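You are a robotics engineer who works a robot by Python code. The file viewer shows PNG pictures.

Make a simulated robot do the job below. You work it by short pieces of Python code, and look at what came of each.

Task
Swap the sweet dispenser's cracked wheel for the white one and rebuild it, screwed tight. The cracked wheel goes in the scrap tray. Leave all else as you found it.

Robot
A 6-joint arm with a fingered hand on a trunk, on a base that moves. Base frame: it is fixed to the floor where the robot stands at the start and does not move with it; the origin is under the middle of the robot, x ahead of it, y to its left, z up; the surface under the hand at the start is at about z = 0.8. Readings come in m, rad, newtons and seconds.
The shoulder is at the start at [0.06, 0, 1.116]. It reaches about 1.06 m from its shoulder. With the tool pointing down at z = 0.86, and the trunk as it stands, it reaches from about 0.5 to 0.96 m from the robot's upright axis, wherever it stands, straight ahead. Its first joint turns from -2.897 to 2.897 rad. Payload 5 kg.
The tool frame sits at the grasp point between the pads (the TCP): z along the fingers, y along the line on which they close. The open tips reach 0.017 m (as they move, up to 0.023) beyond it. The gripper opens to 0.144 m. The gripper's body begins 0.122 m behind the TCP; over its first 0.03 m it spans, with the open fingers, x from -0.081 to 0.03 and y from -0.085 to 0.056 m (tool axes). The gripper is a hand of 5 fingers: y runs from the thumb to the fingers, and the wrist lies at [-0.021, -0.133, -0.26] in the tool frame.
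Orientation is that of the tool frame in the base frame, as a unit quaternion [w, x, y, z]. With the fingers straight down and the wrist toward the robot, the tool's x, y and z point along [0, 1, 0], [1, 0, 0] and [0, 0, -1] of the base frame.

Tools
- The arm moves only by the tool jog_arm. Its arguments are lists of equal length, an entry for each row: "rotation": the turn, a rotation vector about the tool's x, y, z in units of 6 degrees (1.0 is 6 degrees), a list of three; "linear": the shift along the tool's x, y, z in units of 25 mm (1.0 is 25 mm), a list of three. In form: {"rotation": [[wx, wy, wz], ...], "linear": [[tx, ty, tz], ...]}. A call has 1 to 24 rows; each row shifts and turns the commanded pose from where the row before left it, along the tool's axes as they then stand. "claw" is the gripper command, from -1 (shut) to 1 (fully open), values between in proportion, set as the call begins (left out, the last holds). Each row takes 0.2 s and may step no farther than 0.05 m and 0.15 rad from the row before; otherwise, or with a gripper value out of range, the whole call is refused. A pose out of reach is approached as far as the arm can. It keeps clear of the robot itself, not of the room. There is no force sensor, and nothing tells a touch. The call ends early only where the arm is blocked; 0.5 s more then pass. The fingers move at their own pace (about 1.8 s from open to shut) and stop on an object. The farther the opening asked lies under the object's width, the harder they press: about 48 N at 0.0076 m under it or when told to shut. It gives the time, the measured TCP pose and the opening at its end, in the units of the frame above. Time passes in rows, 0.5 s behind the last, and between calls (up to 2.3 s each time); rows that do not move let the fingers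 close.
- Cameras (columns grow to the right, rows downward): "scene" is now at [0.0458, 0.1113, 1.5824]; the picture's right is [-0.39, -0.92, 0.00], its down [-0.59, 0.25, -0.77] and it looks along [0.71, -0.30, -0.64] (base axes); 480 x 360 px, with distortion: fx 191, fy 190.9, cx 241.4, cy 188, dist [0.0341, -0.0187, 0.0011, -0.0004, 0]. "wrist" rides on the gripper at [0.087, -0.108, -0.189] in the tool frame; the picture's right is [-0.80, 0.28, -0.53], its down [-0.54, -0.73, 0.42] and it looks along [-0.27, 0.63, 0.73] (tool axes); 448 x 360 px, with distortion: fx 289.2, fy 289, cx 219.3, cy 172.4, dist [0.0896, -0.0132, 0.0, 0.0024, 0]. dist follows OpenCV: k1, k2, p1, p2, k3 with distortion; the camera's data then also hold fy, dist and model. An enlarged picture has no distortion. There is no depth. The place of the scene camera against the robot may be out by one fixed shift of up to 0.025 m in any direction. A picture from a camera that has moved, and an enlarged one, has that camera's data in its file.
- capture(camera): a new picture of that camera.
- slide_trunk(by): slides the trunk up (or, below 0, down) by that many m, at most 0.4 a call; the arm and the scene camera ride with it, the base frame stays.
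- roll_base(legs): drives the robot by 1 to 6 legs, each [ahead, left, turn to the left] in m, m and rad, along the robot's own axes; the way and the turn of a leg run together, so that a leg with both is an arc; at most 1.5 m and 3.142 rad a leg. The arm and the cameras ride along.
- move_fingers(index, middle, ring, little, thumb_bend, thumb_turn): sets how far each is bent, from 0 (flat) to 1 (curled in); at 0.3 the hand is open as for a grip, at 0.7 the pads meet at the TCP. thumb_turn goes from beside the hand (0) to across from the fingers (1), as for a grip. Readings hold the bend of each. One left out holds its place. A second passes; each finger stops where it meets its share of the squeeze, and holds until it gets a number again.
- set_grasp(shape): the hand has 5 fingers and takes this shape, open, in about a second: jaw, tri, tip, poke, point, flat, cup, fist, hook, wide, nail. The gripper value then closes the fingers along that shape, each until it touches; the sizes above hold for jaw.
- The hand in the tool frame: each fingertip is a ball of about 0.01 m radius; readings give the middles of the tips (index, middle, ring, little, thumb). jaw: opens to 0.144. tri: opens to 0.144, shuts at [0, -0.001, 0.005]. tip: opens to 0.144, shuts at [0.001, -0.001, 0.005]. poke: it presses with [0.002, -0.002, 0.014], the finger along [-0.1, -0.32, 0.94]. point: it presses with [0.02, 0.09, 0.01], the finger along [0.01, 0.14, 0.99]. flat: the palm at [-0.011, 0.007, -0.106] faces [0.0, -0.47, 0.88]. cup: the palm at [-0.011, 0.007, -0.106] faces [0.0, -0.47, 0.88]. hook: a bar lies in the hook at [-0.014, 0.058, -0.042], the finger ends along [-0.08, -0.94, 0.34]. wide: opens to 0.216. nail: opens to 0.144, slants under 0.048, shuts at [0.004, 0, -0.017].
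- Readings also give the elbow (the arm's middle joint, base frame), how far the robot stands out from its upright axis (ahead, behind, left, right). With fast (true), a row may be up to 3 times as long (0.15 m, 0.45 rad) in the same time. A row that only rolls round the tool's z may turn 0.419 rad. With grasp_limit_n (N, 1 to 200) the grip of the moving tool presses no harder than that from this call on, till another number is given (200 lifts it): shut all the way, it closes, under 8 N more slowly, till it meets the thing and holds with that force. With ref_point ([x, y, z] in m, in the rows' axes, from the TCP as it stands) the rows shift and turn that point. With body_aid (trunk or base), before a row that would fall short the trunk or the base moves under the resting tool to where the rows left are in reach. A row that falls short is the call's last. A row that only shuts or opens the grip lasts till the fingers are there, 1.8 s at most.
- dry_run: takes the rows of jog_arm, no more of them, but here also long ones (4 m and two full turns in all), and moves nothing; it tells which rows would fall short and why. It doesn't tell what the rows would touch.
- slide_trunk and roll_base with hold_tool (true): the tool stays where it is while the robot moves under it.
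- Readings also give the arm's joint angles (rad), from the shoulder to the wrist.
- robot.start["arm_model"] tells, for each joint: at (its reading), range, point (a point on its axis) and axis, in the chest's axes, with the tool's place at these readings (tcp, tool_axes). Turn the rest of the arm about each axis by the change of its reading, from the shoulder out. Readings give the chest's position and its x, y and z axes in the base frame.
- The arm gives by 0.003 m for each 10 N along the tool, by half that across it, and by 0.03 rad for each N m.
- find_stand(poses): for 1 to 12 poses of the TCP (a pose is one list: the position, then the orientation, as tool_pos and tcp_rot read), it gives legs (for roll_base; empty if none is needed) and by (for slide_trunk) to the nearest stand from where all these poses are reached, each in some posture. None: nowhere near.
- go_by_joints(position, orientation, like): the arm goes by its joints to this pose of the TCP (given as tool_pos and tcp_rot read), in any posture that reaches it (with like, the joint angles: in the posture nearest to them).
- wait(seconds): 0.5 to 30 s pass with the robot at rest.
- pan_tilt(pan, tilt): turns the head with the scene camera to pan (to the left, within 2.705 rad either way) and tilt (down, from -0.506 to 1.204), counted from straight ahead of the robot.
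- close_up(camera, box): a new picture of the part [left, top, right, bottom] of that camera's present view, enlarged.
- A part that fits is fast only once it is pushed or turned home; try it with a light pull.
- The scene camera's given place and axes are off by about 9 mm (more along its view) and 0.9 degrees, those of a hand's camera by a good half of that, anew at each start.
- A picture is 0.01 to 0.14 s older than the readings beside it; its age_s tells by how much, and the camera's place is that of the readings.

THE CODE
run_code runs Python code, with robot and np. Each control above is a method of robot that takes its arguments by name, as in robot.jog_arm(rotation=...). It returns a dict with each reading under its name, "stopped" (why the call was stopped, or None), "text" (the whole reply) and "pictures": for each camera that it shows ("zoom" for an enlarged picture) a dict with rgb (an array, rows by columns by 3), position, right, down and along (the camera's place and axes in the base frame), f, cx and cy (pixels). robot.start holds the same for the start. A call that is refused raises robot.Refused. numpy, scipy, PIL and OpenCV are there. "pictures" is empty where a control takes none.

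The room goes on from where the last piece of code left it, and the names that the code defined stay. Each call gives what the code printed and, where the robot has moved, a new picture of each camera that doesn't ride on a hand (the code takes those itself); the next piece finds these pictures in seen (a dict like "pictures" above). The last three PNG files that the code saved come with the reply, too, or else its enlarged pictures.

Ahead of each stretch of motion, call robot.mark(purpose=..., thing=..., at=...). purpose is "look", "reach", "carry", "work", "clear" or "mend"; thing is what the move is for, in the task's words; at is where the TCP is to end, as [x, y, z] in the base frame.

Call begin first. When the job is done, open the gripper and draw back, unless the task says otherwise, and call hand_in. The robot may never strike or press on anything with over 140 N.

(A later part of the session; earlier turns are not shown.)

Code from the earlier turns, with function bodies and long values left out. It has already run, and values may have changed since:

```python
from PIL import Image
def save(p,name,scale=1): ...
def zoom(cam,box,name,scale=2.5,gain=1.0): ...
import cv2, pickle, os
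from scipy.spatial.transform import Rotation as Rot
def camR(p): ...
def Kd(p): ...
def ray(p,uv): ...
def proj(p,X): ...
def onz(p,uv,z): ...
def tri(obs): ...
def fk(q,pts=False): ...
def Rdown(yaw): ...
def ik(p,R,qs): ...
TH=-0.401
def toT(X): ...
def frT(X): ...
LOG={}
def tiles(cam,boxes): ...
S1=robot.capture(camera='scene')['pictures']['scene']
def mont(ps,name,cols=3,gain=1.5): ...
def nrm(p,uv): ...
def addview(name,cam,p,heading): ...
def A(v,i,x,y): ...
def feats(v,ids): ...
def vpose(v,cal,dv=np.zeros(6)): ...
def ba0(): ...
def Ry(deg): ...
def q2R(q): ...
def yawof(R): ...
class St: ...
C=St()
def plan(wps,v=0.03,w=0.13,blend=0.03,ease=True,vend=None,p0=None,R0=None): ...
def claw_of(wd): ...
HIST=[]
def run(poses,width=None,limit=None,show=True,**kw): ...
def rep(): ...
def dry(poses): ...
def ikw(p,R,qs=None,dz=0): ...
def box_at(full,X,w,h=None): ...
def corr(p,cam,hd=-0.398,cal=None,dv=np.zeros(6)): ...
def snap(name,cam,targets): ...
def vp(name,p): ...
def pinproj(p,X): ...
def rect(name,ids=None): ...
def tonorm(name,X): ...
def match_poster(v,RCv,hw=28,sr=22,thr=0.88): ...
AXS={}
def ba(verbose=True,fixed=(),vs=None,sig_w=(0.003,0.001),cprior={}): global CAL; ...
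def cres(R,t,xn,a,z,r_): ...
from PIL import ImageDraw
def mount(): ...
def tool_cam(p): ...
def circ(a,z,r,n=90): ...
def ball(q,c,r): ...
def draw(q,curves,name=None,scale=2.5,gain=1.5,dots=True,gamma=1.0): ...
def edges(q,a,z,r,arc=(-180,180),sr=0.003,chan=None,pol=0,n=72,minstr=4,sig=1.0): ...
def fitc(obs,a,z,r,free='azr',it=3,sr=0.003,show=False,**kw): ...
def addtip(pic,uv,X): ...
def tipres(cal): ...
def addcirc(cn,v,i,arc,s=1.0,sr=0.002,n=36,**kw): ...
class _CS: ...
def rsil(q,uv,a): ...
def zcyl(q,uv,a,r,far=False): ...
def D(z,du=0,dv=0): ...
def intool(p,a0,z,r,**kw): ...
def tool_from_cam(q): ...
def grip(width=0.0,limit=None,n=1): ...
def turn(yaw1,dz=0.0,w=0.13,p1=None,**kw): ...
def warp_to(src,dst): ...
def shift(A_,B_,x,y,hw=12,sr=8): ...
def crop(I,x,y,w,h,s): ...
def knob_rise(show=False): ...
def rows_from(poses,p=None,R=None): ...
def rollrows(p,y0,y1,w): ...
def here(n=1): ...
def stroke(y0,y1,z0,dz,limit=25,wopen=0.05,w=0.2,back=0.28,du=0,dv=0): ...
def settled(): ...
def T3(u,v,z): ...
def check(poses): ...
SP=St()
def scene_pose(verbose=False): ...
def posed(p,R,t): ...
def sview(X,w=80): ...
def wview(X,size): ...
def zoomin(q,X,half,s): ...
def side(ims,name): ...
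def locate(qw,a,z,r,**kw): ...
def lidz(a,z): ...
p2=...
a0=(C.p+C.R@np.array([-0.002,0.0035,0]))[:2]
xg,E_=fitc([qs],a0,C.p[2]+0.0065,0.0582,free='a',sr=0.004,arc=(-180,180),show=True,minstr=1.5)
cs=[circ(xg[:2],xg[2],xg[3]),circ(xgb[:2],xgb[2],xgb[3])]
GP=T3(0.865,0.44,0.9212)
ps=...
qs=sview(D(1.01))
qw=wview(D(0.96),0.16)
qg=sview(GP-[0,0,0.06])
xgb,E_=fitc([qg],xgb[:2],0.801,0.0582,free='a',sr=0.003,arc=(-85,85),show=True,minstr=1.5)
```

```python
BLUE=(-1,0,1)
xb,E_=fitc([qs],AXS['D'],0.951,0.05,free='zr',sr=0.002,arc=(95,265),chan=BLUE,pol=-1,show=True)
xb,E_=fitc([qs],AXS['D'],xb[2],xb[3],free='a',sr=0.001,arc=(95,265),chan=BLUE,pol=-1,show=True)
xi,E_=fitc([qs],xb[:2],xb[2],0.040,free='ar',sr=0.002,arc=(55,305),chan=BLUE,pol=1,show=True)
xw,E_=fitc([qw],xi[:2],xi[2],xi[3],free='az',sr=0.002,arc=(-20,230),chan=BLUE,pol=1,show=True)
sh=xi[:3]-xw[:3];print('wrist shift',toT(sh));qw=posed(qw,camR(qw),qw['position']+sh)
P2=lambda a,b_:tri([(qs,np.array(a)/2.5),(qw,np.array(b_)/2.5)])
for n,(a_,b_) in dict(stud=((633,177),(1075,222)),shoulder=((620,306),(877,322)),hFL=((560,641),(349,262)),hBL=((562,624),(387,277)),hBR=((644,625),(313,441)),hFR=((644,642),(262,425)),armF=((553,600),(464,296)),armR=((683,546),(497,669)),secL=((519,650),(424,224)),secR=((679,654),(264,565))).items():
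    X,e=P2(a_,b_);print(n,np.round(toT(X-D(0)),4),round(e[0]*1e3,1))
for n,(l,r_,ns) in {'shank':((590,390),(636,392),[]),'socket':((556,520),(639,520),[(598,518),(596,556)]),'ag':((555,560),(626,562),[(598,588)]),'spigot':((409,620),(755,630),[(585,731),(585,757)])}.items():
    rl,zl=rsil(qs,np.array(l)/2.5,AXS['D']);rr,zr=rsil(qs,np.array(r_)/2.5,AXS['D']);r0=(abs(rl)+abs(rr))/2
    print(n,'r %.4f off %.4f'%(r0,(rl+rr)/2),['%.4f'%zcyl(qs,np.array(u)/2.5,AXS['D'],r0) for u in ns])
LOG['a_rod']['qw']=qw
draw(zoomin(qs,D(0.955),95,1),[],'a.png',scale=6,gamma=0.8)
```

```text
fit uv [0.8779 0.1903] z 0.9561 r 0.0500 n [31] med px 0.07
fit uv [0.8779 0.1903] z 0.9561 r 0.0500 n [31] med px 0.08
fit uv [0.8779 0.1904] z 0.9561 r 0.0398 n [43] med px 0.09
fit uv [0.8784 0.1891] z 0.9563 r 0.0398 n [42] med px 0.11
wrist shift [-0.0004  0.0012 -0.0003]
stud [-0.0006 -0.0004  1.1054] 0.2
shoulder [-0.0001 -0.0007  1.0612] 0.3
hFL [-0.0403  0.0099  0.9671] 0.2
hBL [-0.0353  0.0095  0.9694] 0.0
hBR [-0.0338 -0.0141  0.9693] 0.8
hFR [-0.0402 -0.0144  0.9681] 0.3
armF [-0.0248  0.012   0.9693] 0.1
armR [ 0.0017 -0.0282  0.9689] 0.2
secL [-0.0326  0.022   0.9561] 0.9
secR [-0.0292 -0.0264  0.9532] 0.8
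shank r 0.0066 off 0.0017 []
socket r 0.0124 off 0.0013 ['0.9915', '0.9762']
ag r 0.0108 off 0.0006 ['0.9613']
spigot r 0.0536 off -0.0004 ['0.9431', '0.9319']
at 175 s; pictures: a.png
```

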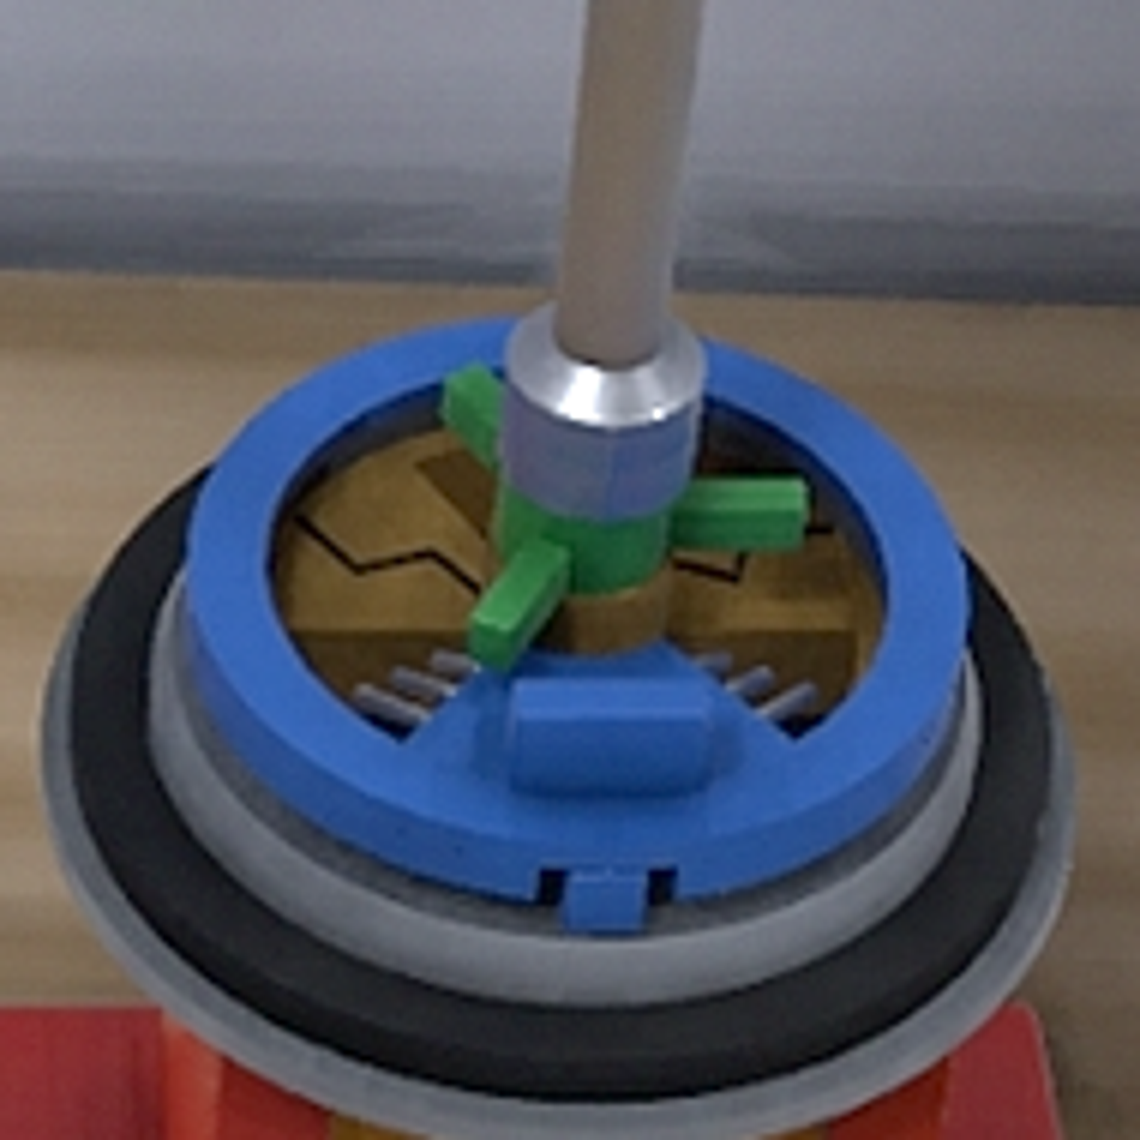

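```python
YC=0.002
def about(z,yaw,yc=YC,du=0,dv=0):
    R=Ry(yaw);return (D(z,du,dv)-R@np.array([0,yc,0]),R)
def arc(z0,z1,y0,y1,w=0.148,yc=YC,du=0,dv=0):
    tot=abs(np.radians(y1-y0))/w;n=int(np.ceil(tot+1.0));sp=np.ones(n);sp[0]=0.6;sp[-1]=0.4
    return [about(z0+(z1-z0)*s,y0+(y1-y0)*s,yc,du,dv) for s in np.cumsum(sp)/sp.sum()]
C.p=C.p+frT([0.0005,0.0007,0.0005])
robot.mark(purpose='reach',thing='rod',at=list(D(1.03)))
ps=arc(1.125,1.03,90,-90);check(ps)
print(robot.dry_run(linear=[[0,0,0]]*2,rotation=[[0,0,2.5]]*2,ref_point=[0,0.002,0])['text'])
run(ps,width=0.036);settled()
q,pt,Rr=locate(wview(D(0.96),0.15),AXS['D'],0.9561,0.05,chan=BLUE,pol=-1,arc=(90,270))
qw=wview(D(1.02),0.13);qw=posed(qw,camR(q),q['position']);draw(qw,[circ(AXS['D'],1.0612,0.007),circ(AXS['D'],0.9915,0.0125),circ(AXS['D'],0.9561,0.05)],'a.png',gamma=0.75)
```

```text
rows 23 ik err 0.0000 lo [-0.35  0.21  0.    1.05 -1.2   0.64 -2.18] hi [0.08 0.67 0.   1.75 0.31 1.87 1.42]
every row is in reach
fingertips at the last pose, as now bent (base frame): [[0.898, -0.14, 1.12], [0.913, -0.158, 1.121], [0.896, -0.202, 1.204], [0.905, -0.215, 1.213], [0.857, -0.185, 1.122]]
t 181.0 cmdT [0.8779 0.1923 1.03  ] yaw -90.0 err mm(T) [-1.3 -0.4  0.4] rot mrad(T) [ 1.6  2.4 -1.6] w 0.0368 bend [0.6, 0.6, 0.95, 0.96, 0.6, 1.0] q [-0.346, 0.668, 0.0, 1.185, -1.199, 1.876, 1.415] chestz 1.1155
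settled err mm [-1.4  0.7 -0.8] mrad [-0.7  3.5 -0.9]
pose shift mm [-1.4 -2.3  1.3] n 23 | tool err mm [-2.8 -1.6  0.5] mrad [-0.7  3.5 -0.9]
at 181 s; pictures: scene, a.png
```

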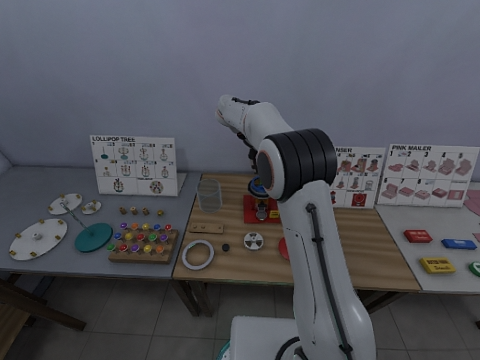

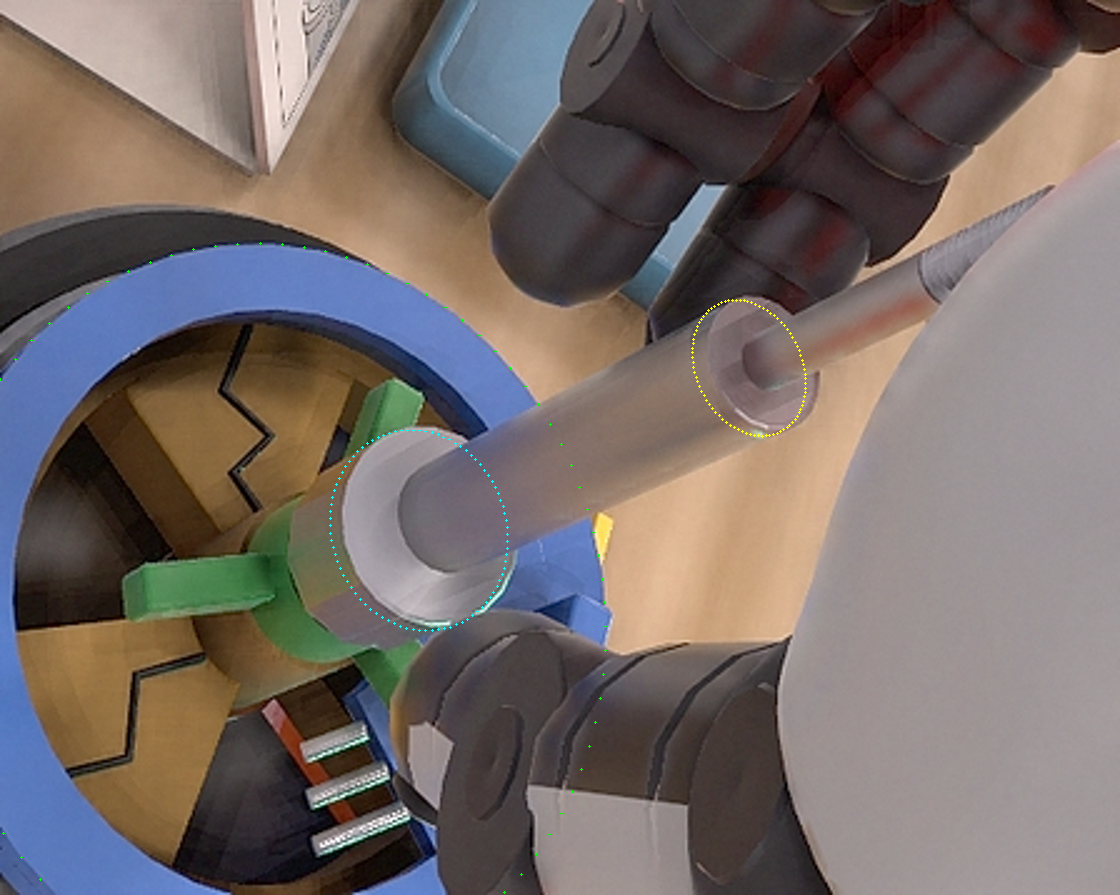

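```python
robot.mark(purpose='work',thing='rod',at=list(D(1.03)))
run([about(1.03,-90,du=0.001)]+[about(1.03,-90,du=0.001)]*6,width=0.003,limit=25);print(np.array(C.last['fingertips'])[[0,1,4]])
Wa=wview(D(1.0),0.09)
run(arc(1.03,1.0302,-90,-40,w=0.1,du=0.0008));print(np.array(C.last['fingertips'])[[0,1,4]]);settled()
Wb=wview(D(1.0),0.09)
side([draw(Wa,[],scale=1.7,gamma=0.75),draw(Wb,[],scale=1.7,gamma=0.75)],'a.png')
```

```text
t 182.9 cmdT [0.8789 0.1923 1.03  ] yaw -90.0 err mm(T) [-0.7  0.1 -0.8] rot mrad(T) [ 1.2  4.3 -1.6] w 0.0068 bend [0.7, 0.71, 0.98, 0.99, 0.68, 1.0] q [-0.346, 0.674, 0.0, 1.178, -1.201, 1.88, 1.412] chestz 1.1156
[[ 0.013   0.0106  0.0049]
 [-0.0136  0.009   0.0039]
 [ 0.0001 -0.0128  0.0029]]
t 185.4 cmdT [0.8772 0.1915 1.0302] yaw -40.0 err mm(T) [-1.5  0.4 -1.1] rot mrad(T) [ 5.2  6.4 -1.1] w 0.0047 bend [0.68, 0.71, 1.0, 1.0, 0.68, 1.0] q [-0.293, 0.349, 0.0, 1.672, -0.984, 1.019, 1.124] chestz 1.1165
[[ 0.0131  0.0122  0.0062]
 [-0.0124  0.0044  0.0025]
 [ 0.0054 -0.0111  0.0026]]
settled err mm [-3.4 -0.1 -0.6] mrad [ 4.7  6.2 -1.3]
at 185 s; pictures: scene, a.png
```

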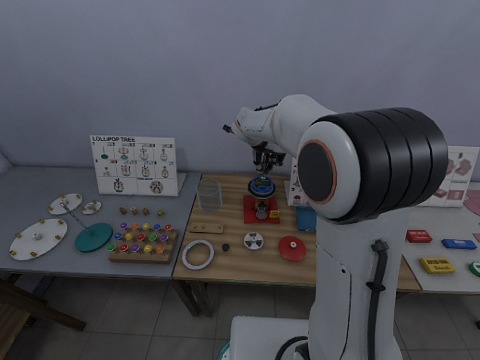

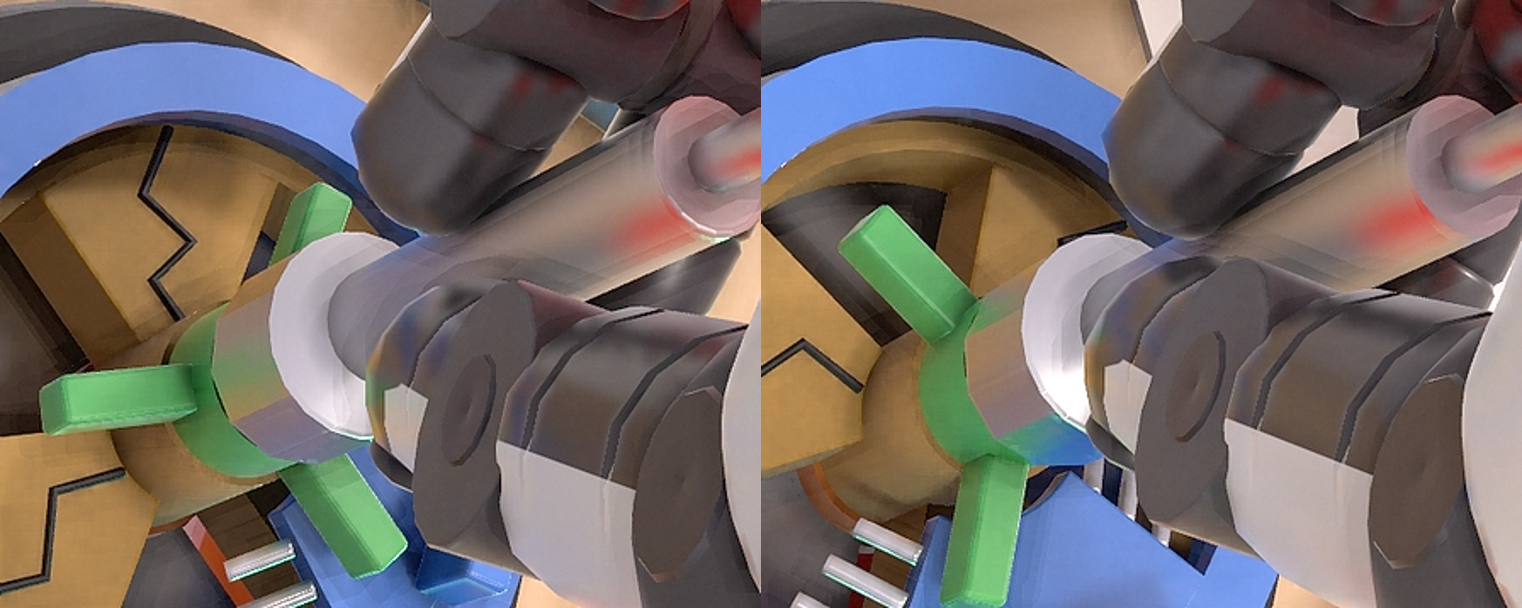

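```python
def unwrap(q,a,r,z0,z1,az0,az1,n=700,m=200):
    t=np.radians(np.linspace(az0,az1,n))+TH;z=np.linspace(z1,z0,m);T_,Z=np.meshgrid(t,z)
    X=np.stack([a[0]+r*np.cos(T_),a[1]+r*np.sin(T_),Z],-1);uv=pinproj(q,X.reshape(-1,3)).reshape(m,n,2).astype(np.float32)
    return cv2.remap(q['rgb'],uv[...,0],uv[...,1],cv2.INTER_CUBIC)
def camaz(q,a): return np.degrees(np.arctan2(*(q['position'][:2]-a)[::-1])-TH)
def socket_strip(q,dz=0):
    x,E_=fitc([q],AXS['D'],0.9925+dz,0.0124,free='a',sr=0.002,arc=(-80,80),minstr=2)
    az=camaz(q,x[:2]);a0=np.round(az/10)*10-70
    I=Image.fromarray(np.clip((unwrap(q,x[:2],0.0122,0.972+dz,0.996+dz,a0,a0+140,1120,200)/255.)**0.75*1.5*255,0,255).astype(np.uint8));d=ImageDraw.Draw(I)
    for k in range(0,141,10): d.line([k*8,0,k*8,8],fill='yellow');d.text((k*8+2,8),str(int((a0+k)%360)),fill='yellow')
    return I
def stack(ims,name):
    M=Image.new('RGB',(max(i.width for i in ims),sum(i.height+4 for i in ims)));y=0
    for i in ims: M.paste(i,(0,y));y+=i.height+4
    M.save(name)
Wc=wview(D(0.985),0.06);scene_pose()
stack([socket_strip(Wa),socket_strip(Wc),socket_strip(LOG['a_rod']['qs']),socket_strip(sview(D(0.985)))],'a.png')
```

```text
at 185 s; pictures: a.png
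```

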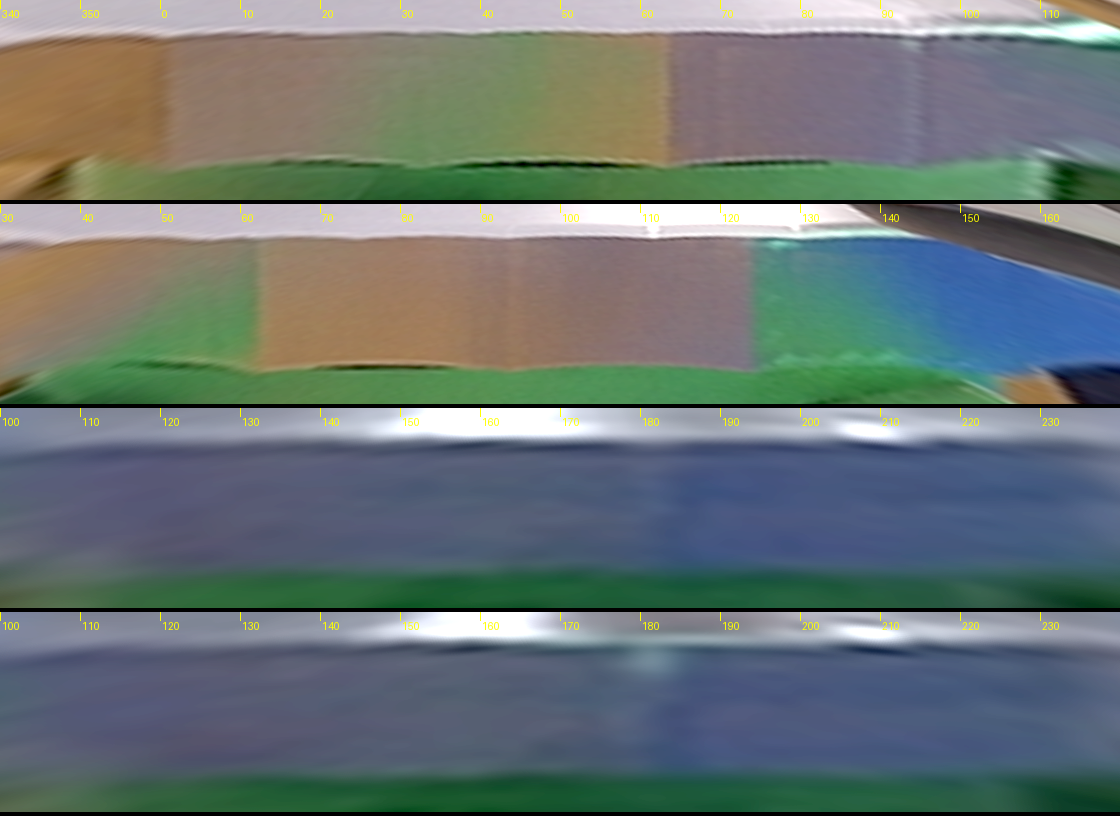

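```python
def rod_in_tool(al,zb,yc=0.0015):
    up=np.array([0,-np.sin(al),-np.cos(al)]);c=np.array([0,yc,0.005]);e1=np.array([1.,0,0]);e2=np.cross(up,e1);t=np.linspace(0,2*np.pi,24)[:,None]
    return [c+up*(z-zb)+r_*(e1*np.cos(t)+e2*np.sin(t)) for z,r_ in ((0.976,0.0125),(0.992,0.0125),(1.061,0.007),(1.08,0.003),(1.095,0.003),(1.105,0.003))]
ims=[]
for nm in ('s3','s2'):
    L=LOG[nm];p=np.array(L['pose'][0]);R=L['cmd'][1];q=posed(L['full'],SP.R,SP.t) 
    q=posed(L['z'][0],SP.R,SP.t)
    if nm=='s3': ims.append(draw(q,[p+np.vstack(rod_in_tool(a_,0.987))@R.T for a_ in (0,0.12)],scale=2))
ims[0].save('a.png')
import glob;print(sorted(glob.glob('*.png'))[-8:],len(glob.glob('*.png')))
qs=sview(C.p+[0,0,0.06],90);draw(qs,[],'b.png',gamma=0.7)
qw=wview(D(1.09),0.12);draw(qw,[],'c.png',gamma=0.7,scale=2)
```

```text
['a.png', 'b.png', 'c.png'] 3
at 185 s; pictures: a.png, b.png, c.png
```

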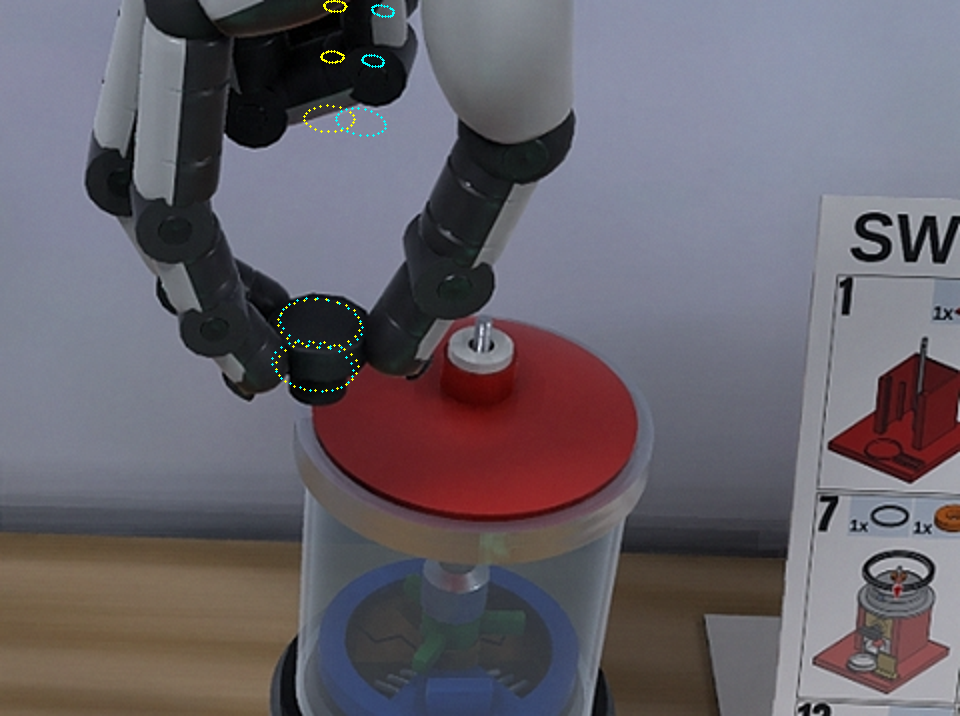

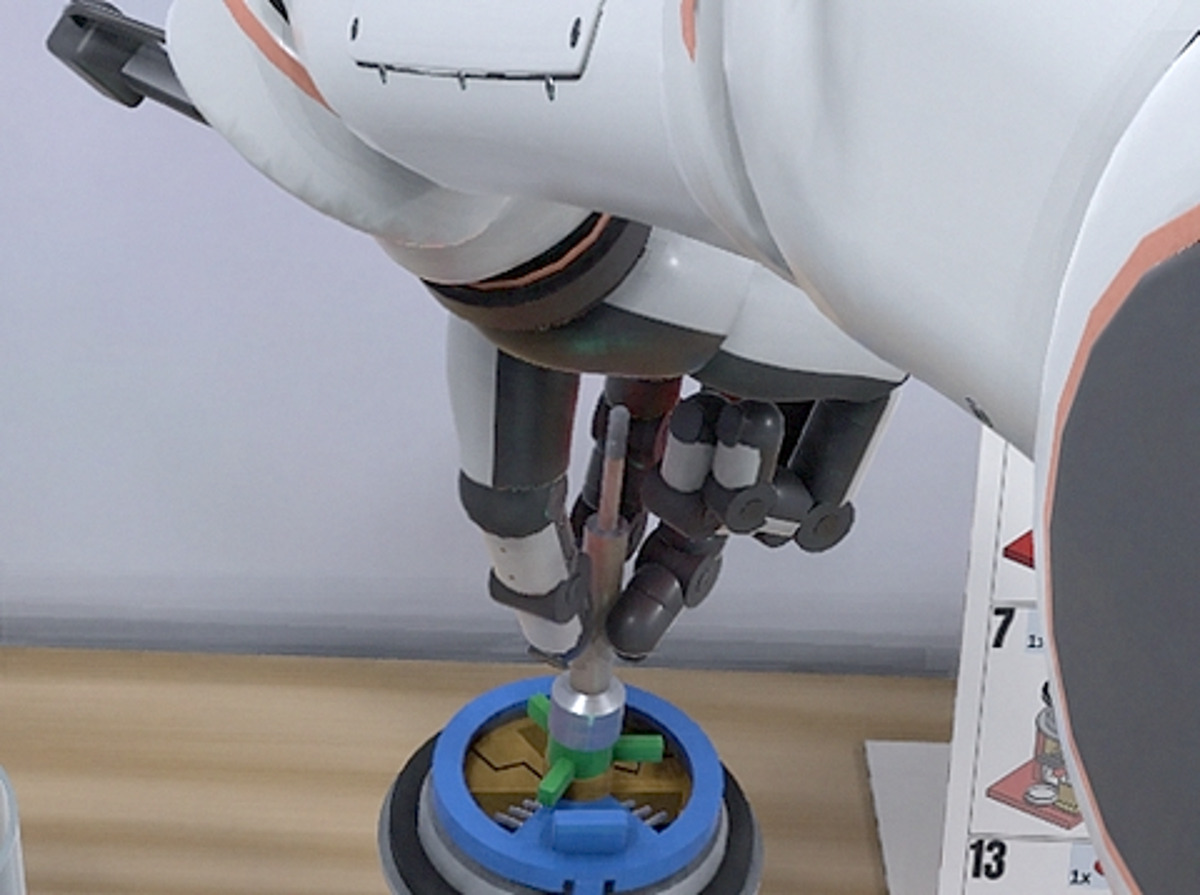

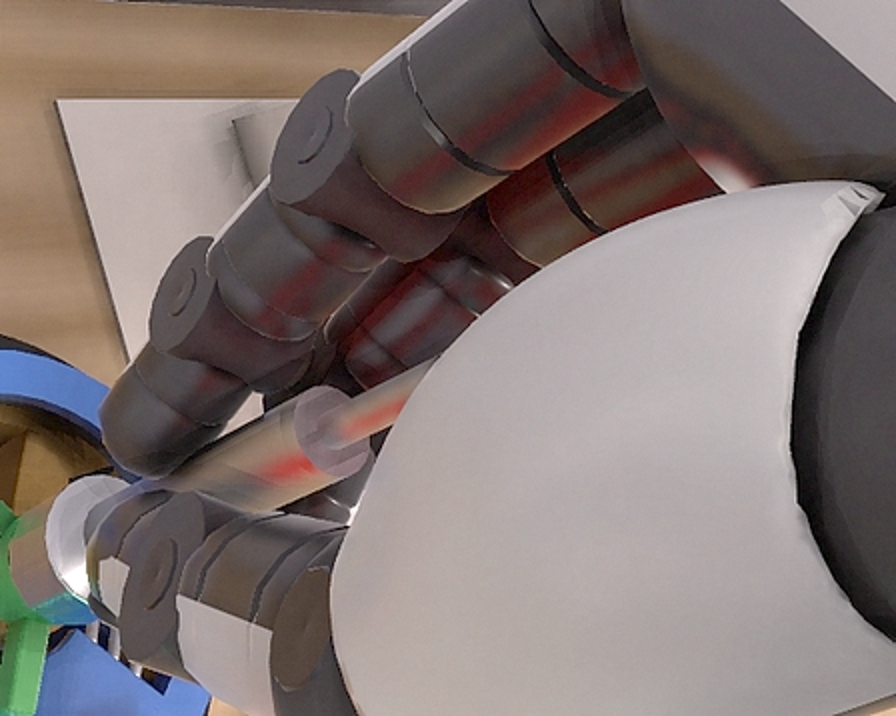

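```python
AL=np.radians(8)
def lean(zb,yaw,al=AL,c=(0,0.0013,0.005),du=0,dv=0,a=None):
    R=Ry(yaw)@Rot.from_rotvec([al,0,0]).as_matrix();base=D(zb,du,dv) if a is None else np.r_[a,zb]+frT([du,dv,0]);return (base-R@np.array(c),R)
def larc(z0,z1,y0,y1,al0=AL,al1=AL,w=0.147,hump=0,**kw):
    tot=np.hypot(np.radians(y1-y0),al1-al0)/w;n=int(np.ceil(tot+1.0));sp=np.ones(n);sp[0]=0.6;sp[-1]=0.4
    return [lean(z0+(z1-z0)*s+hump*min(1,5*s,5*(1-s)),y0+(y1-y0)*s,al0+(al1-al0)*s,**kw) for s in np.cumsum(sp)/sp.sum()]
for sgn in (1,-1):
    q=None
    for yd in range(0,sgn*160,sgn*15):
        q,e=ikw(*lean(0.9875,yd),q)
        if abs(yd)>=75: print(yd,q,round(e,4))
        if e>0.005: break
robot.mark(purpose='mend',thing='rod',at=list(lean(0.9875,-100)[0]))
grip(0.037)
ps=larc(1.025,0.993,-40,-100,0,AL,du=0.001);check(ps);run(ps);settled()
qw=wview(D(0.98),0.13);qs=sview(D(1.03))
draw(qw,[circ(AXS['D'],0.9925,0.0125),circ(AXS['D'],0.9561,0.05)],'a.png',gamma=0.75,scale=2);print(C.last['fingertips'])
```

```text
75 [ 0.0181  0.6223  0.      1.3195  0.1734  1.3318 -1.9197] 0.0
90 [ 0.0142  0.7028  0.      1.1889  0.0759  1.543  -2.1931] 0.0
105 [ 0.001   0.787   0.      1.0488 -0.0525  1.76   -2.4682] 0.0
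120 [-0.0199  0.8721  0.      0.9037 -0.2115  1.9819 -2.7588] 0.0
135 [-0.0544  0.9045  0.      0.8469 -0.3507  2.1052 -3.002 ] 0.0121
-75 [-0.2863  0.5772  0.      1.3908 -0.9619  1.4687  1.3707] 0.0
-90 [-0.2886  0.6542  0.      1.2679 -0.9978  1.6771  1.4845] 0.0
-105 [-0.2807  0.7365  0.      1.1329 -1.0304  1.8864  1.5817] 0.0
-120 [-0.2642  0.8215  0.      0.9901 -1.0649  2.0958  1.6677] 0.0
-135 [-0.2408  0.9061  0.      0.8447 -1.1041  2.3041  1.7465] 0.0
-150 [-0.2122  0.9864  0.      0.704  -1.1475  2.5075  1.8234] 0.0
t 187.1 cmdT [0.8772 0.1915 1.0302] yaw -40.0 err mm(T) [-0.5 -0.5  0.1] rot mrad(T) [ 5.2  6.4 -1.1] w 0.0372 bend [0.6, 0.6, 0.96, 0.96, 0.6, 1.0] q [-0.291, 0.349, 0.0, 1.669, -0.984, 1.021, 1.122] chestz 1.1166
rows 9 ik err 0.0000 lo [-0.32  0.38  0.    1.17 -1.04  1.09  1.17] hi [-0.28  0.71  0.    1.63 -1.01  1.83  1.54]
t 189.6 cmdT [0.879  0.1908 0.9981] yaw -100.0 err mm(T) [-0.4 -1.3  1.2] rot mrad(T) [ 0.1  1.7 -1.9] w 0.0372 bend [0.6, 0.6, 0.95, 0.96, 0.6, 1.0] q [-0.284, 0.7, 0.0, 1.173, -1.028, 1.838, 1.536] chestz 1.1157
settled err mm [-1.3 -0.6 -0.2] mrad [ 0.6  4.2 -0.1]
[[0.0117, 0.028, 0.0055], [-0.0125, 0.0278, 0.006], [-0.0341, -0.0104, -0.0786], [-0.0524, -0.011, -0.0879], [0.0014, -0.03, 0.0046]]
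at 190 s; pictures: scene, a.png
```

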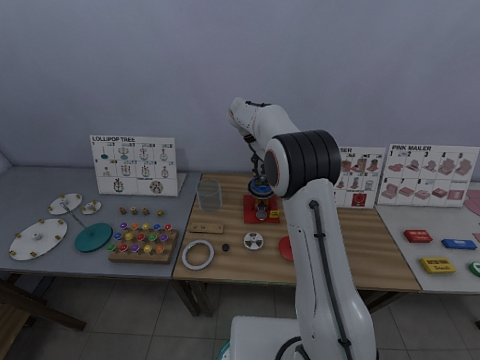

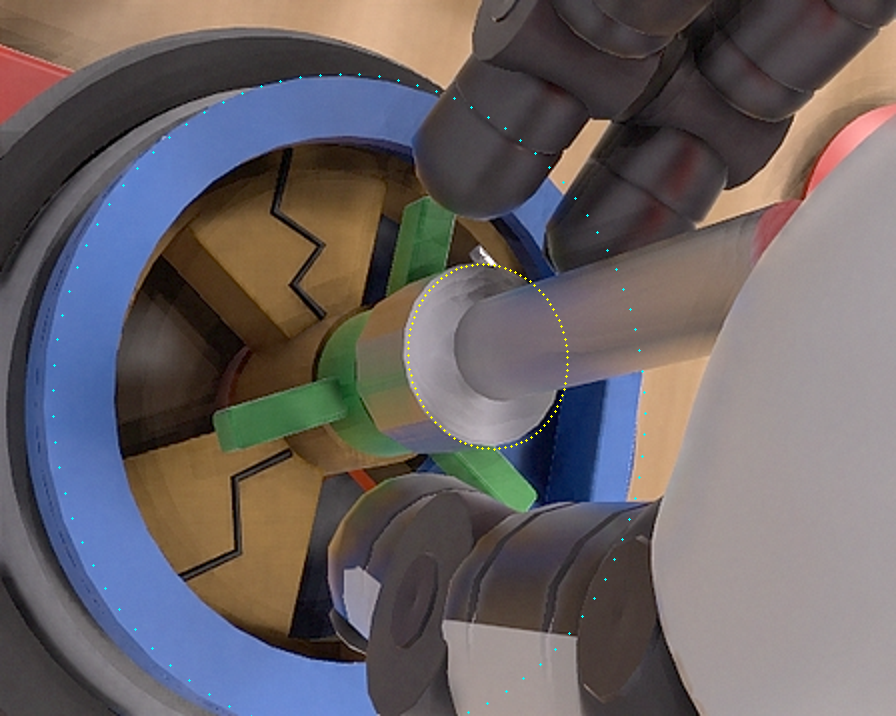

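```python
robot.mark(purpose='work',thing='rod',at=list(lean(0.9875,-100)[0]))
run(plan([lean(0.9872,-100,du=0.0015,dv=0.0007)],v=0.003));settled()
grip(0.0,35);print(np.array(C.last['fingertips'])[[0,1,4]])
Wa=wview(D(0.985),0.07)
run(larc(0.9872,0.9874,-100,-50,w=0.1,du=0.001,dv=0.0005));print(np.array(C.last['fingertips'])[[0,1,4]]);settled()
Wb=wview(D(0.985),0.07)
side([draw(Wa,[],scale=1.7,gamma=0.75),draw(Wb,[],scale=1.7,gamma=0.75)],'a.png')
stack([socket_strip(Wa),socket_strip(Wb)],'b.png')
```

```text
t 190.5 cmdT [0.8795 0.1915 0.9923] yaw -100.0 err mm(T) [-2.  -0.5  0.4] rot mrad(T) [-0.1  3.7 -1.7] w 0.0372 bend [0.6, 0.6, 0.95, 0.96, 0.6, 1.0] q [-0.284, 0.705, 0.0, 1.18, -1.021, 1.824, 1.548] chestz 1.1156
settled err mm [-2.3 -0.4 -0.6] mrad [ 0.5  2.6 -2.6]
t 192.2 cmdT [0.8795 0.1915 0.9923] yaw -100.0 err mm(T) [-2.  -0.3 -0.1] rot mrad(T) [-5.8  1.1 -2. ] w 0.0148 bend [0.66, 0.67, 0.99, 1.0, 0.65, 1.0] q [-0.286, 0.707, 0.0, 1.18, -1.026, 1.826, 1.55] chestz 1.1156
[[ 0.0126  0.0164  0.0048]
 [-0.0129  0.016   0.0053]
 [-0.0006 -0.0184  0.0032]]
t 194.7 cmdT [0.8786 0.1912 0.9925] yaw -50.0 err mm(T) [-2.2 -1.6  0.2] rot mrad(T) [-2.2 -4.2 -3.5] w 0.0135 bend [0.67, 0.68, 1.0, 1.0, 0.65, 1.0] q [-0.26, 0.461, 0.0, 1.569, -0.878, 1.127, 1.131] chestz 1.1156
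[[ 0.0144  0.0161  0.0052]
 [-0.0133  0.015   0.005 ]
 [-0.0015 -0.0183  0.0027]]
settled err mm [-2.1 -0.4 -1.9] mrad [-2.7 -4.1 -4.6]
at 195 s; pictures: scene, a.png, b.png
```

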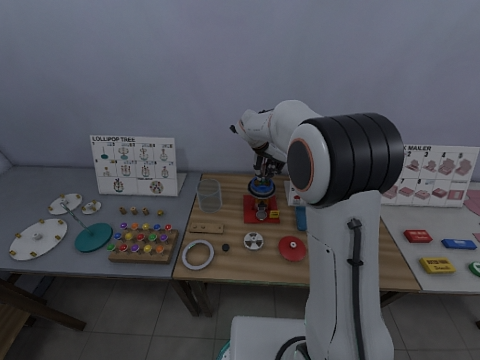

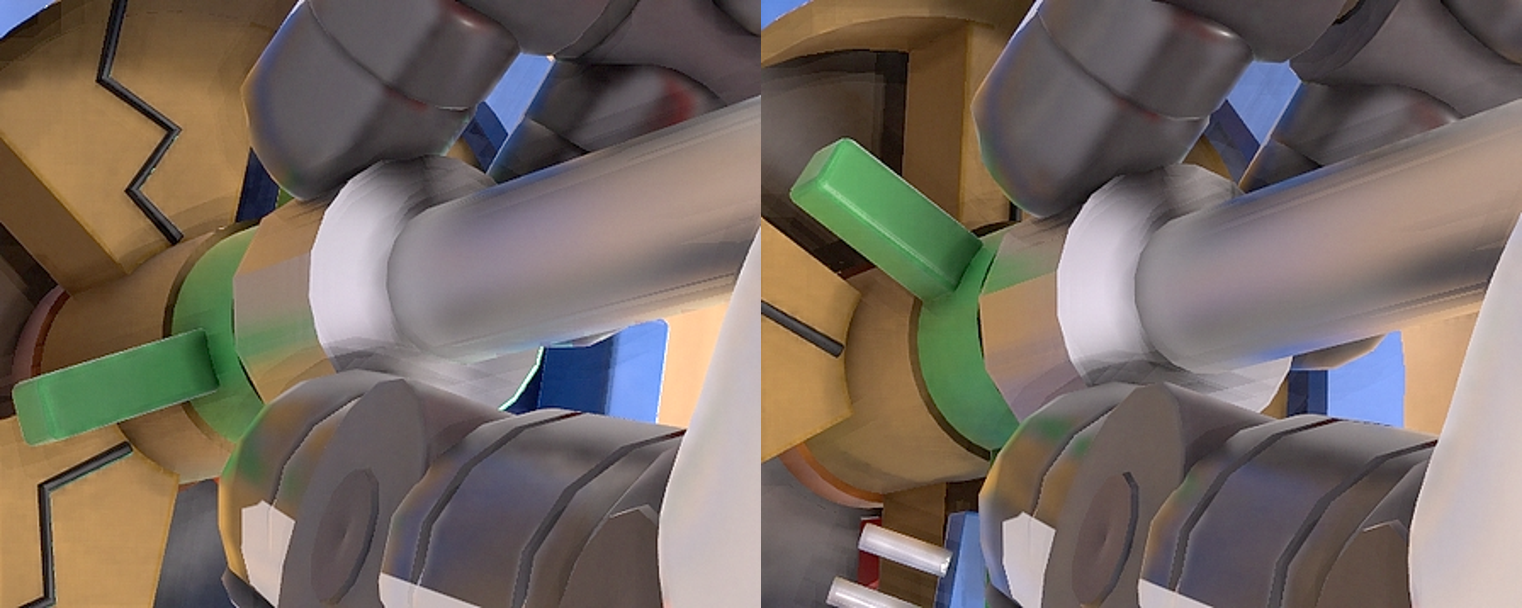

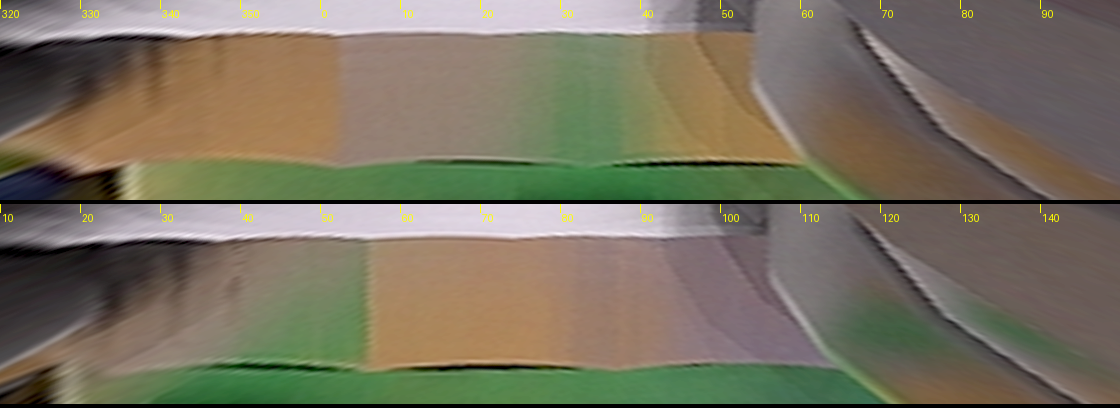

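```python
C.p=C.p+frT([-0.0015,-0.0007,0])
run(larc(0.9874,0.9885,-50,118));settled();print(np.array(C.last['fingertips'])[[0,1,4]])
RREF=LOG['a_rod']['qs']
def rod_rise(show=True):
    u,v=pinproj(RREF,D(1.061))[0];bx=box_at(posed(S1,RREF['right'] is None or camR(RREF),RREF['position']),D(1.01),80)
    p=robot.close_up(camera='scene',box=bx)['pictures']['zoom'];B_=warp_to(p,RREF)
    ref=np.nanmean([shift(RREF['rgb'],B_,x,y)[:2] for x,y in((240,286),(128,308))],0)
    k=shift(RREF['rgb'],B_,int(u),int(v),hw=9,sr=14)
    sc=abs((pinproj(RREF,D(1.062))-pinproj(RREF,D(1.061)))[0,1])
    print('ref',ref,'shoulder',k,'rise mm %.2f'%(-(k[1]-ref[1])/sc))
    if show: Image.fromarray(np.hstack([crop(RREF['rgb'],170,40,140,240,4),crop(B_,170,40,140,240,4)])).save('a.png')
    return -(k[1]-ref[1])/sc
rise=rod_rise();ROT=218
draw(sview(D(1.07),80),[],'b.png',gamma=0.75,scale=2)
```

```text
t 199.2 cmdT [0.8782 0.1897 0.9936] yaw 118.0 err mm(T) [ 1.2 -0.  -1.8] rot mrad(T) [10.9 -5.5  3.2] w 0.0125 bend [0.67, 0.68, 1.0, 1.0, 0.65, 1.0] q [-0.012, 0.85, 0.0, 0.937, -0.175, 1.944, -2.726] chestz 1.1159
settled err mm [ 1.7 -0.7 -1.7] mrad [12.3 -4.9  0.8]
[[ 0.0125  0.0159  0.0048]
 [-0.0134  0.0144  0.0054]
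 [ 0.0008 -0.0177  0.003 ]]
ref [-0.05   0.065] shoulder (0.05, -0.9, 0.908) rise mm 0.85
at 199 s; pictures: scene, a.png, b.png
```

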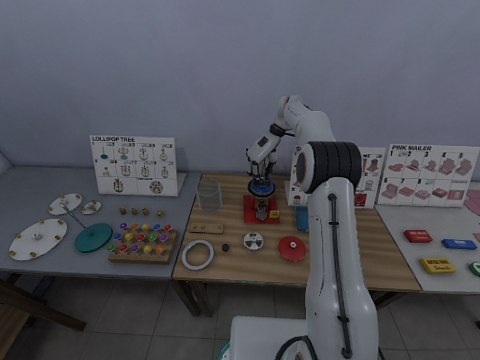

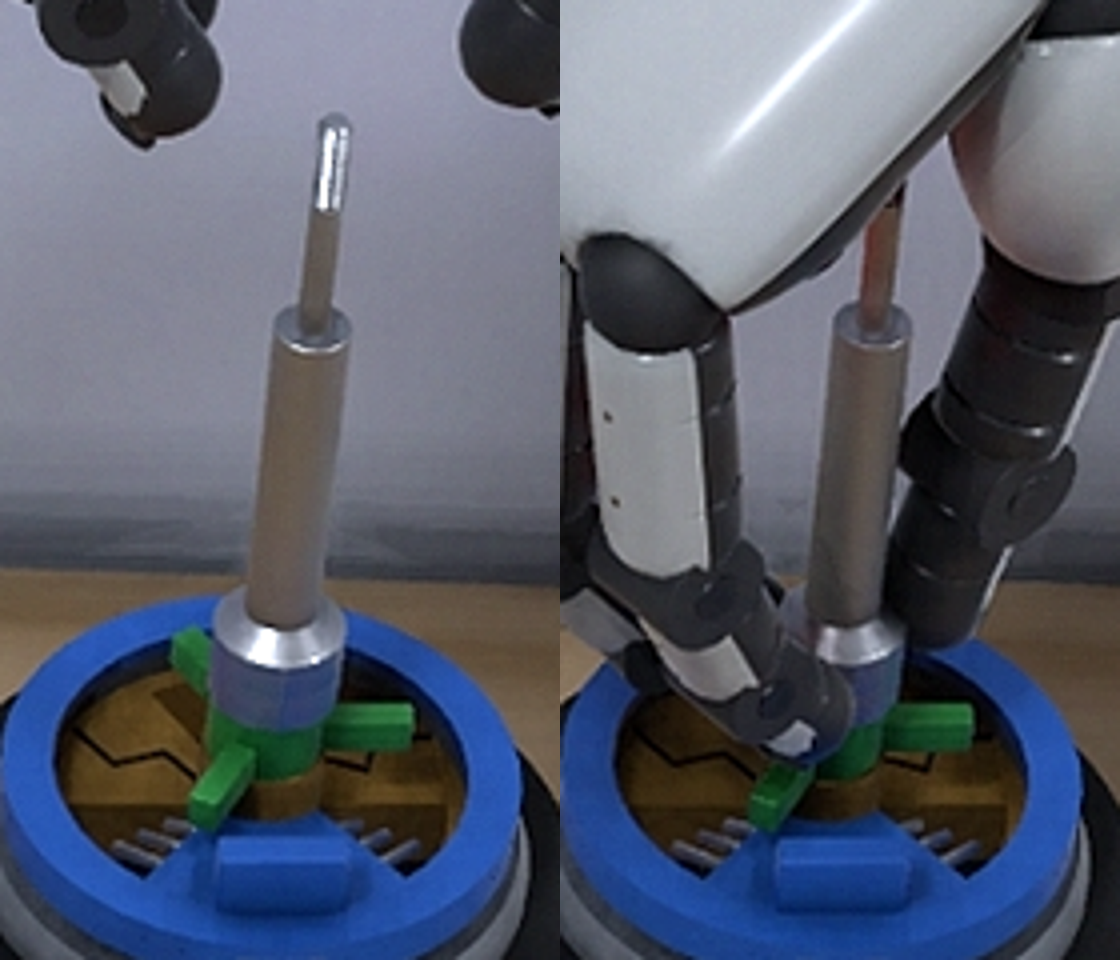

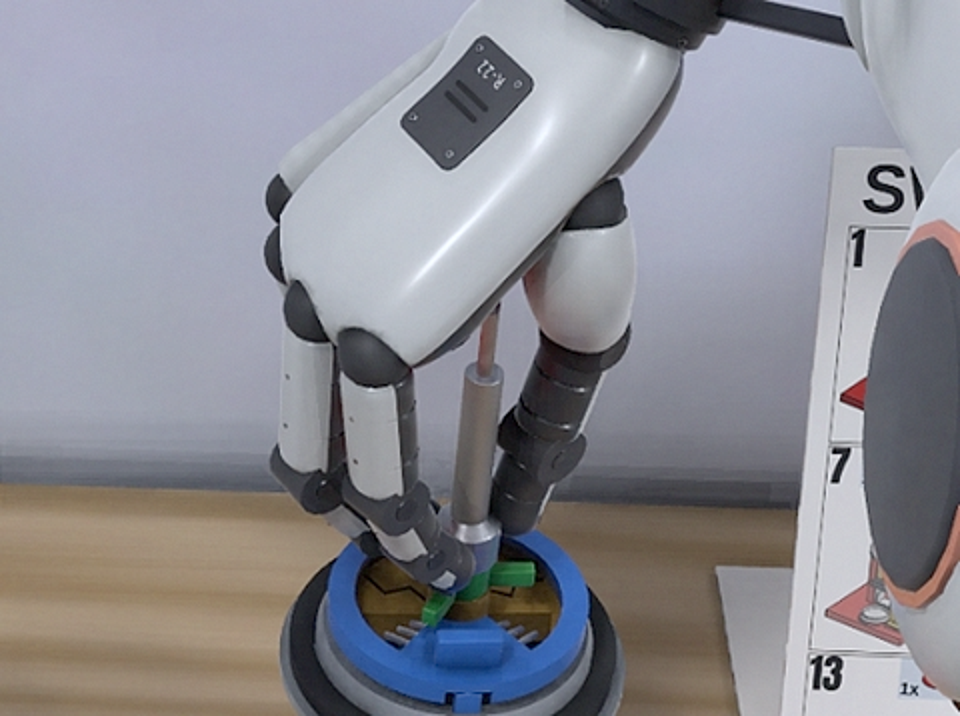

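```python
def rod_stroke(zb,dz,y0=-122,y1=118,limit=28):
    y=yawof(C.R)
    run(here()+larc(C.p[2]-0.0051,zb,y,y0,hump=0.0025),width=0.037)
    run(here()+larc(zb,zb+dz,y0,y1),width=0.0,limit=limit)
for k in range(2):
    zb=0.987+rise*1e-3
    robot.mark(purpose='work',thing='rod',at=list(lean(zb+0.0022,118)[0]))
    rod_stroke(zb,0.0022);ROT+=240
    pt,_=settled();new=rod_rise();d=new-rise;rise=new
    if not(0.4<d<1.3): break
print(ROT,rise)
```

```text
t 207.0 cmdT [0.8783 0.1908 0.993 ] yaw -122.0 err mm(T) [ 2.  -0.2  1.3] rot mrad(T) [-3.6  0.9 -3.7] w 0.0383 bend [0.6, 0.6, 0.95, 0.96, 0.59, 1.0] q [-0.262, 0.827, 0.0, 0.97, -1.075, 2.135, 1.676] chestz 1.1153
t 214.9 cmdT [0.8782 0.1897 0.9952] yaw 118.0 err mm(T) [ 0.2 -1.8  2.2] rot mrad(T) [ 3.1 -3.1 -3.2] w 0.0142 bend [0.67, 0.67, 1.0, 1.0, 0.65, 1.0] q [-0.014, 0.843, 0.0, 0.937, -0.185, 1.95, -2.717] chestz 1.1154
settled err mm [-0.3 -0.5  1.5] mrad [ 3.1 -2.3 -3.8]
ref [-0.14  -0.035] shoulder (-0.14, -1.99, 0.862) rise mm 1.73
t 223.0 cmdT [0.8783 0.1908 0.9939] yaw -122.0 err mm(T) [-0.2  1.2  2.3] rot mrad(T) [ 0.4  0.6 -3.6] w 0.0379 bend [0.6, 0.6, 0.95, 0.96, 0.59, 1.0] q [-0.264, 0.826, 0.0, 0.969, -1.077, 2.14, 1.672] chestz 1.1153
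t 231.1 cmdT [0.8782 0.1897 0.9961] yaw 118.0 err mm(T) [-0.4  1.4  5.3] rot mrad(T) [ 3.8 -9.2 -0.8] w 0.0142 bend [0.68, 0.69, 1.0, 1.0, 0.66, 1.0] q [-0.017, 0.84, 0.0, 0.932, -0.187, 1.957, -2.723] chestz 1.1157
settled err mm [0.7 1.3 5.7] mrad [ 5.8 -9.8  0.1]
ref [0.27 0.04] shoulder (0.75, -2.66, 0.82) rise mm 2.39
698 2.3895494284822227
at 231 s; pictures: scene, a.png
```

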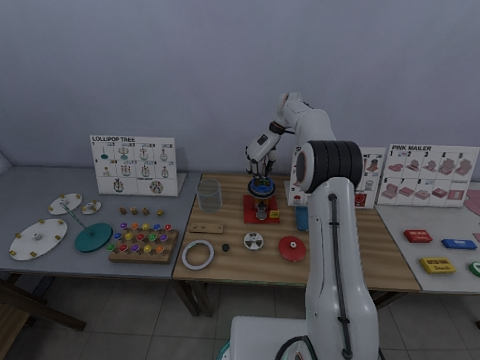

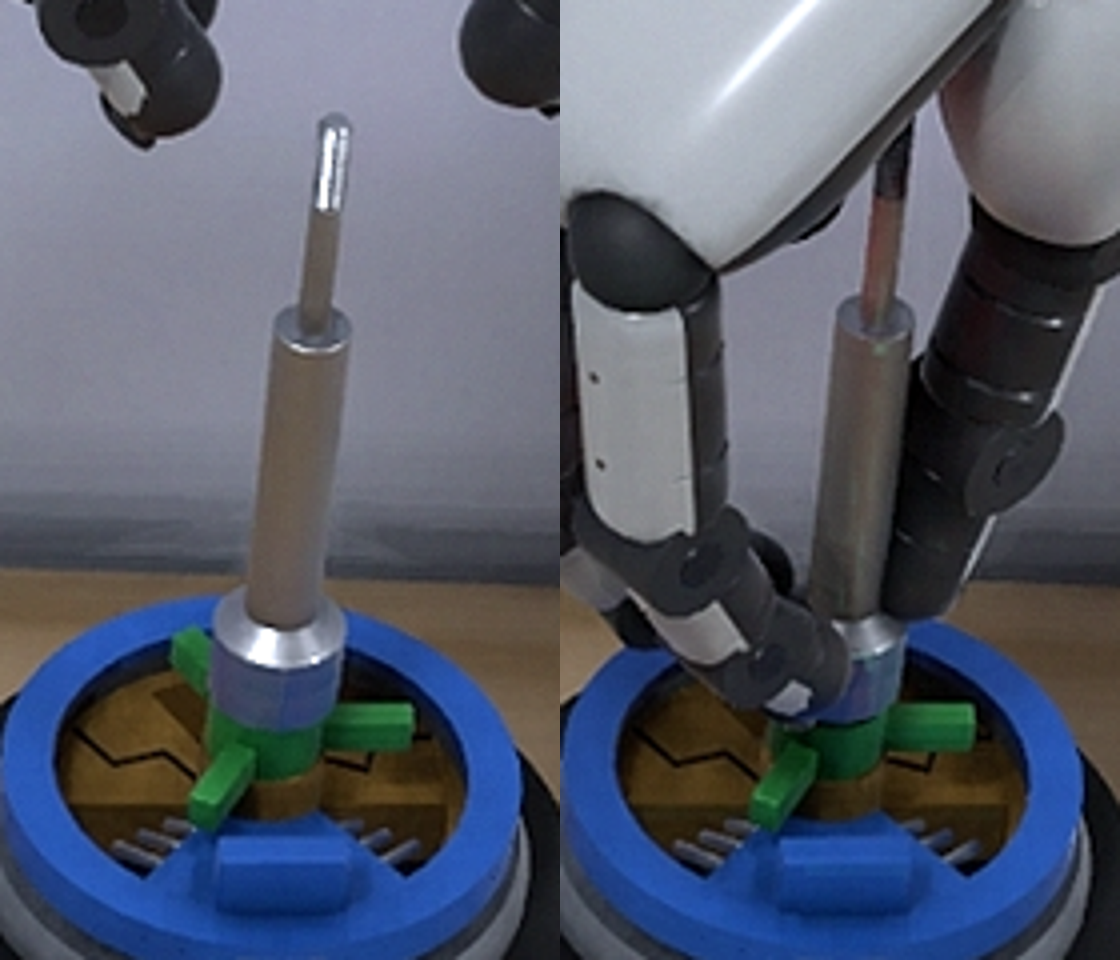

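```python
print(np.array(C.last['fingertips'])[[0,1,4]])
for h in HIST[-8:]: print(round(yawof(h[1])),np.round(toT(np.array(h[2]['tool_pos'])-h[0])*1e3,1),h[2]['width'],h[2]['t'])
zb=0.987+rise*1e-3
run(here()+larc(C.p[2]-0.0051,zb+0.002,118,85),width=0.037);pt,Rr=settled()
scene_pose();qs=sview(D(1.05));ft=np.array(C.last['fingertips']);tips=C.p+ft@C.R.T
draw(qs,[ball(qs,t_,0.01) for t_ in tips[[0,1,4]]]+[circ(AXS['D'],1.105+0.0024,0.003,20)],'a.png',gamma=0.75)
```

```text
[[ 0.0122  0.0158  0.0038]
 [-0.0149  0.0132  0.0053]
 [ 0.0008 -0.015   0.0027]]
-69 [-0.4 -0.2  1.7] 0.0383 205.3
-122 [ 2.  -0.2  1.3] 0.0383 207.0
65 [-0.3 -0.5  0.4] 0.0139 213.2
118 [ 0.2 -1.8  2.2] 0.0142 214.9
-69 [-0.9  0.4  2.3] 0.0379 221.4
-122 [-0.2  1.2  2.3] 0.0379 223.0
65 [ 2.6 -0.9  3.5] 0.0142 229.4
118 [-0.4  1.4  5.3] 0.0142 231.1
t 233.6 cmdT [0.8779 0.1897 0.9965] yaw 85.0 err mm(T) [ 0.1 -0.9  4.9] rot mrad(T) [-1.6  6.1 -0.2] w 0.0382 bend [0.6, 0.6, 0.95, 0.96, 0.59, 1.0] q [0.016, 0.665, 0.0, 1.227, 0.099, 1.492, -2.096] chestz 1.1156
settled err mm [ 0.2 -0.   2.6] mrad [-1.   4.4 -2.4]
at 234 s; pictures: scene, a.png
```

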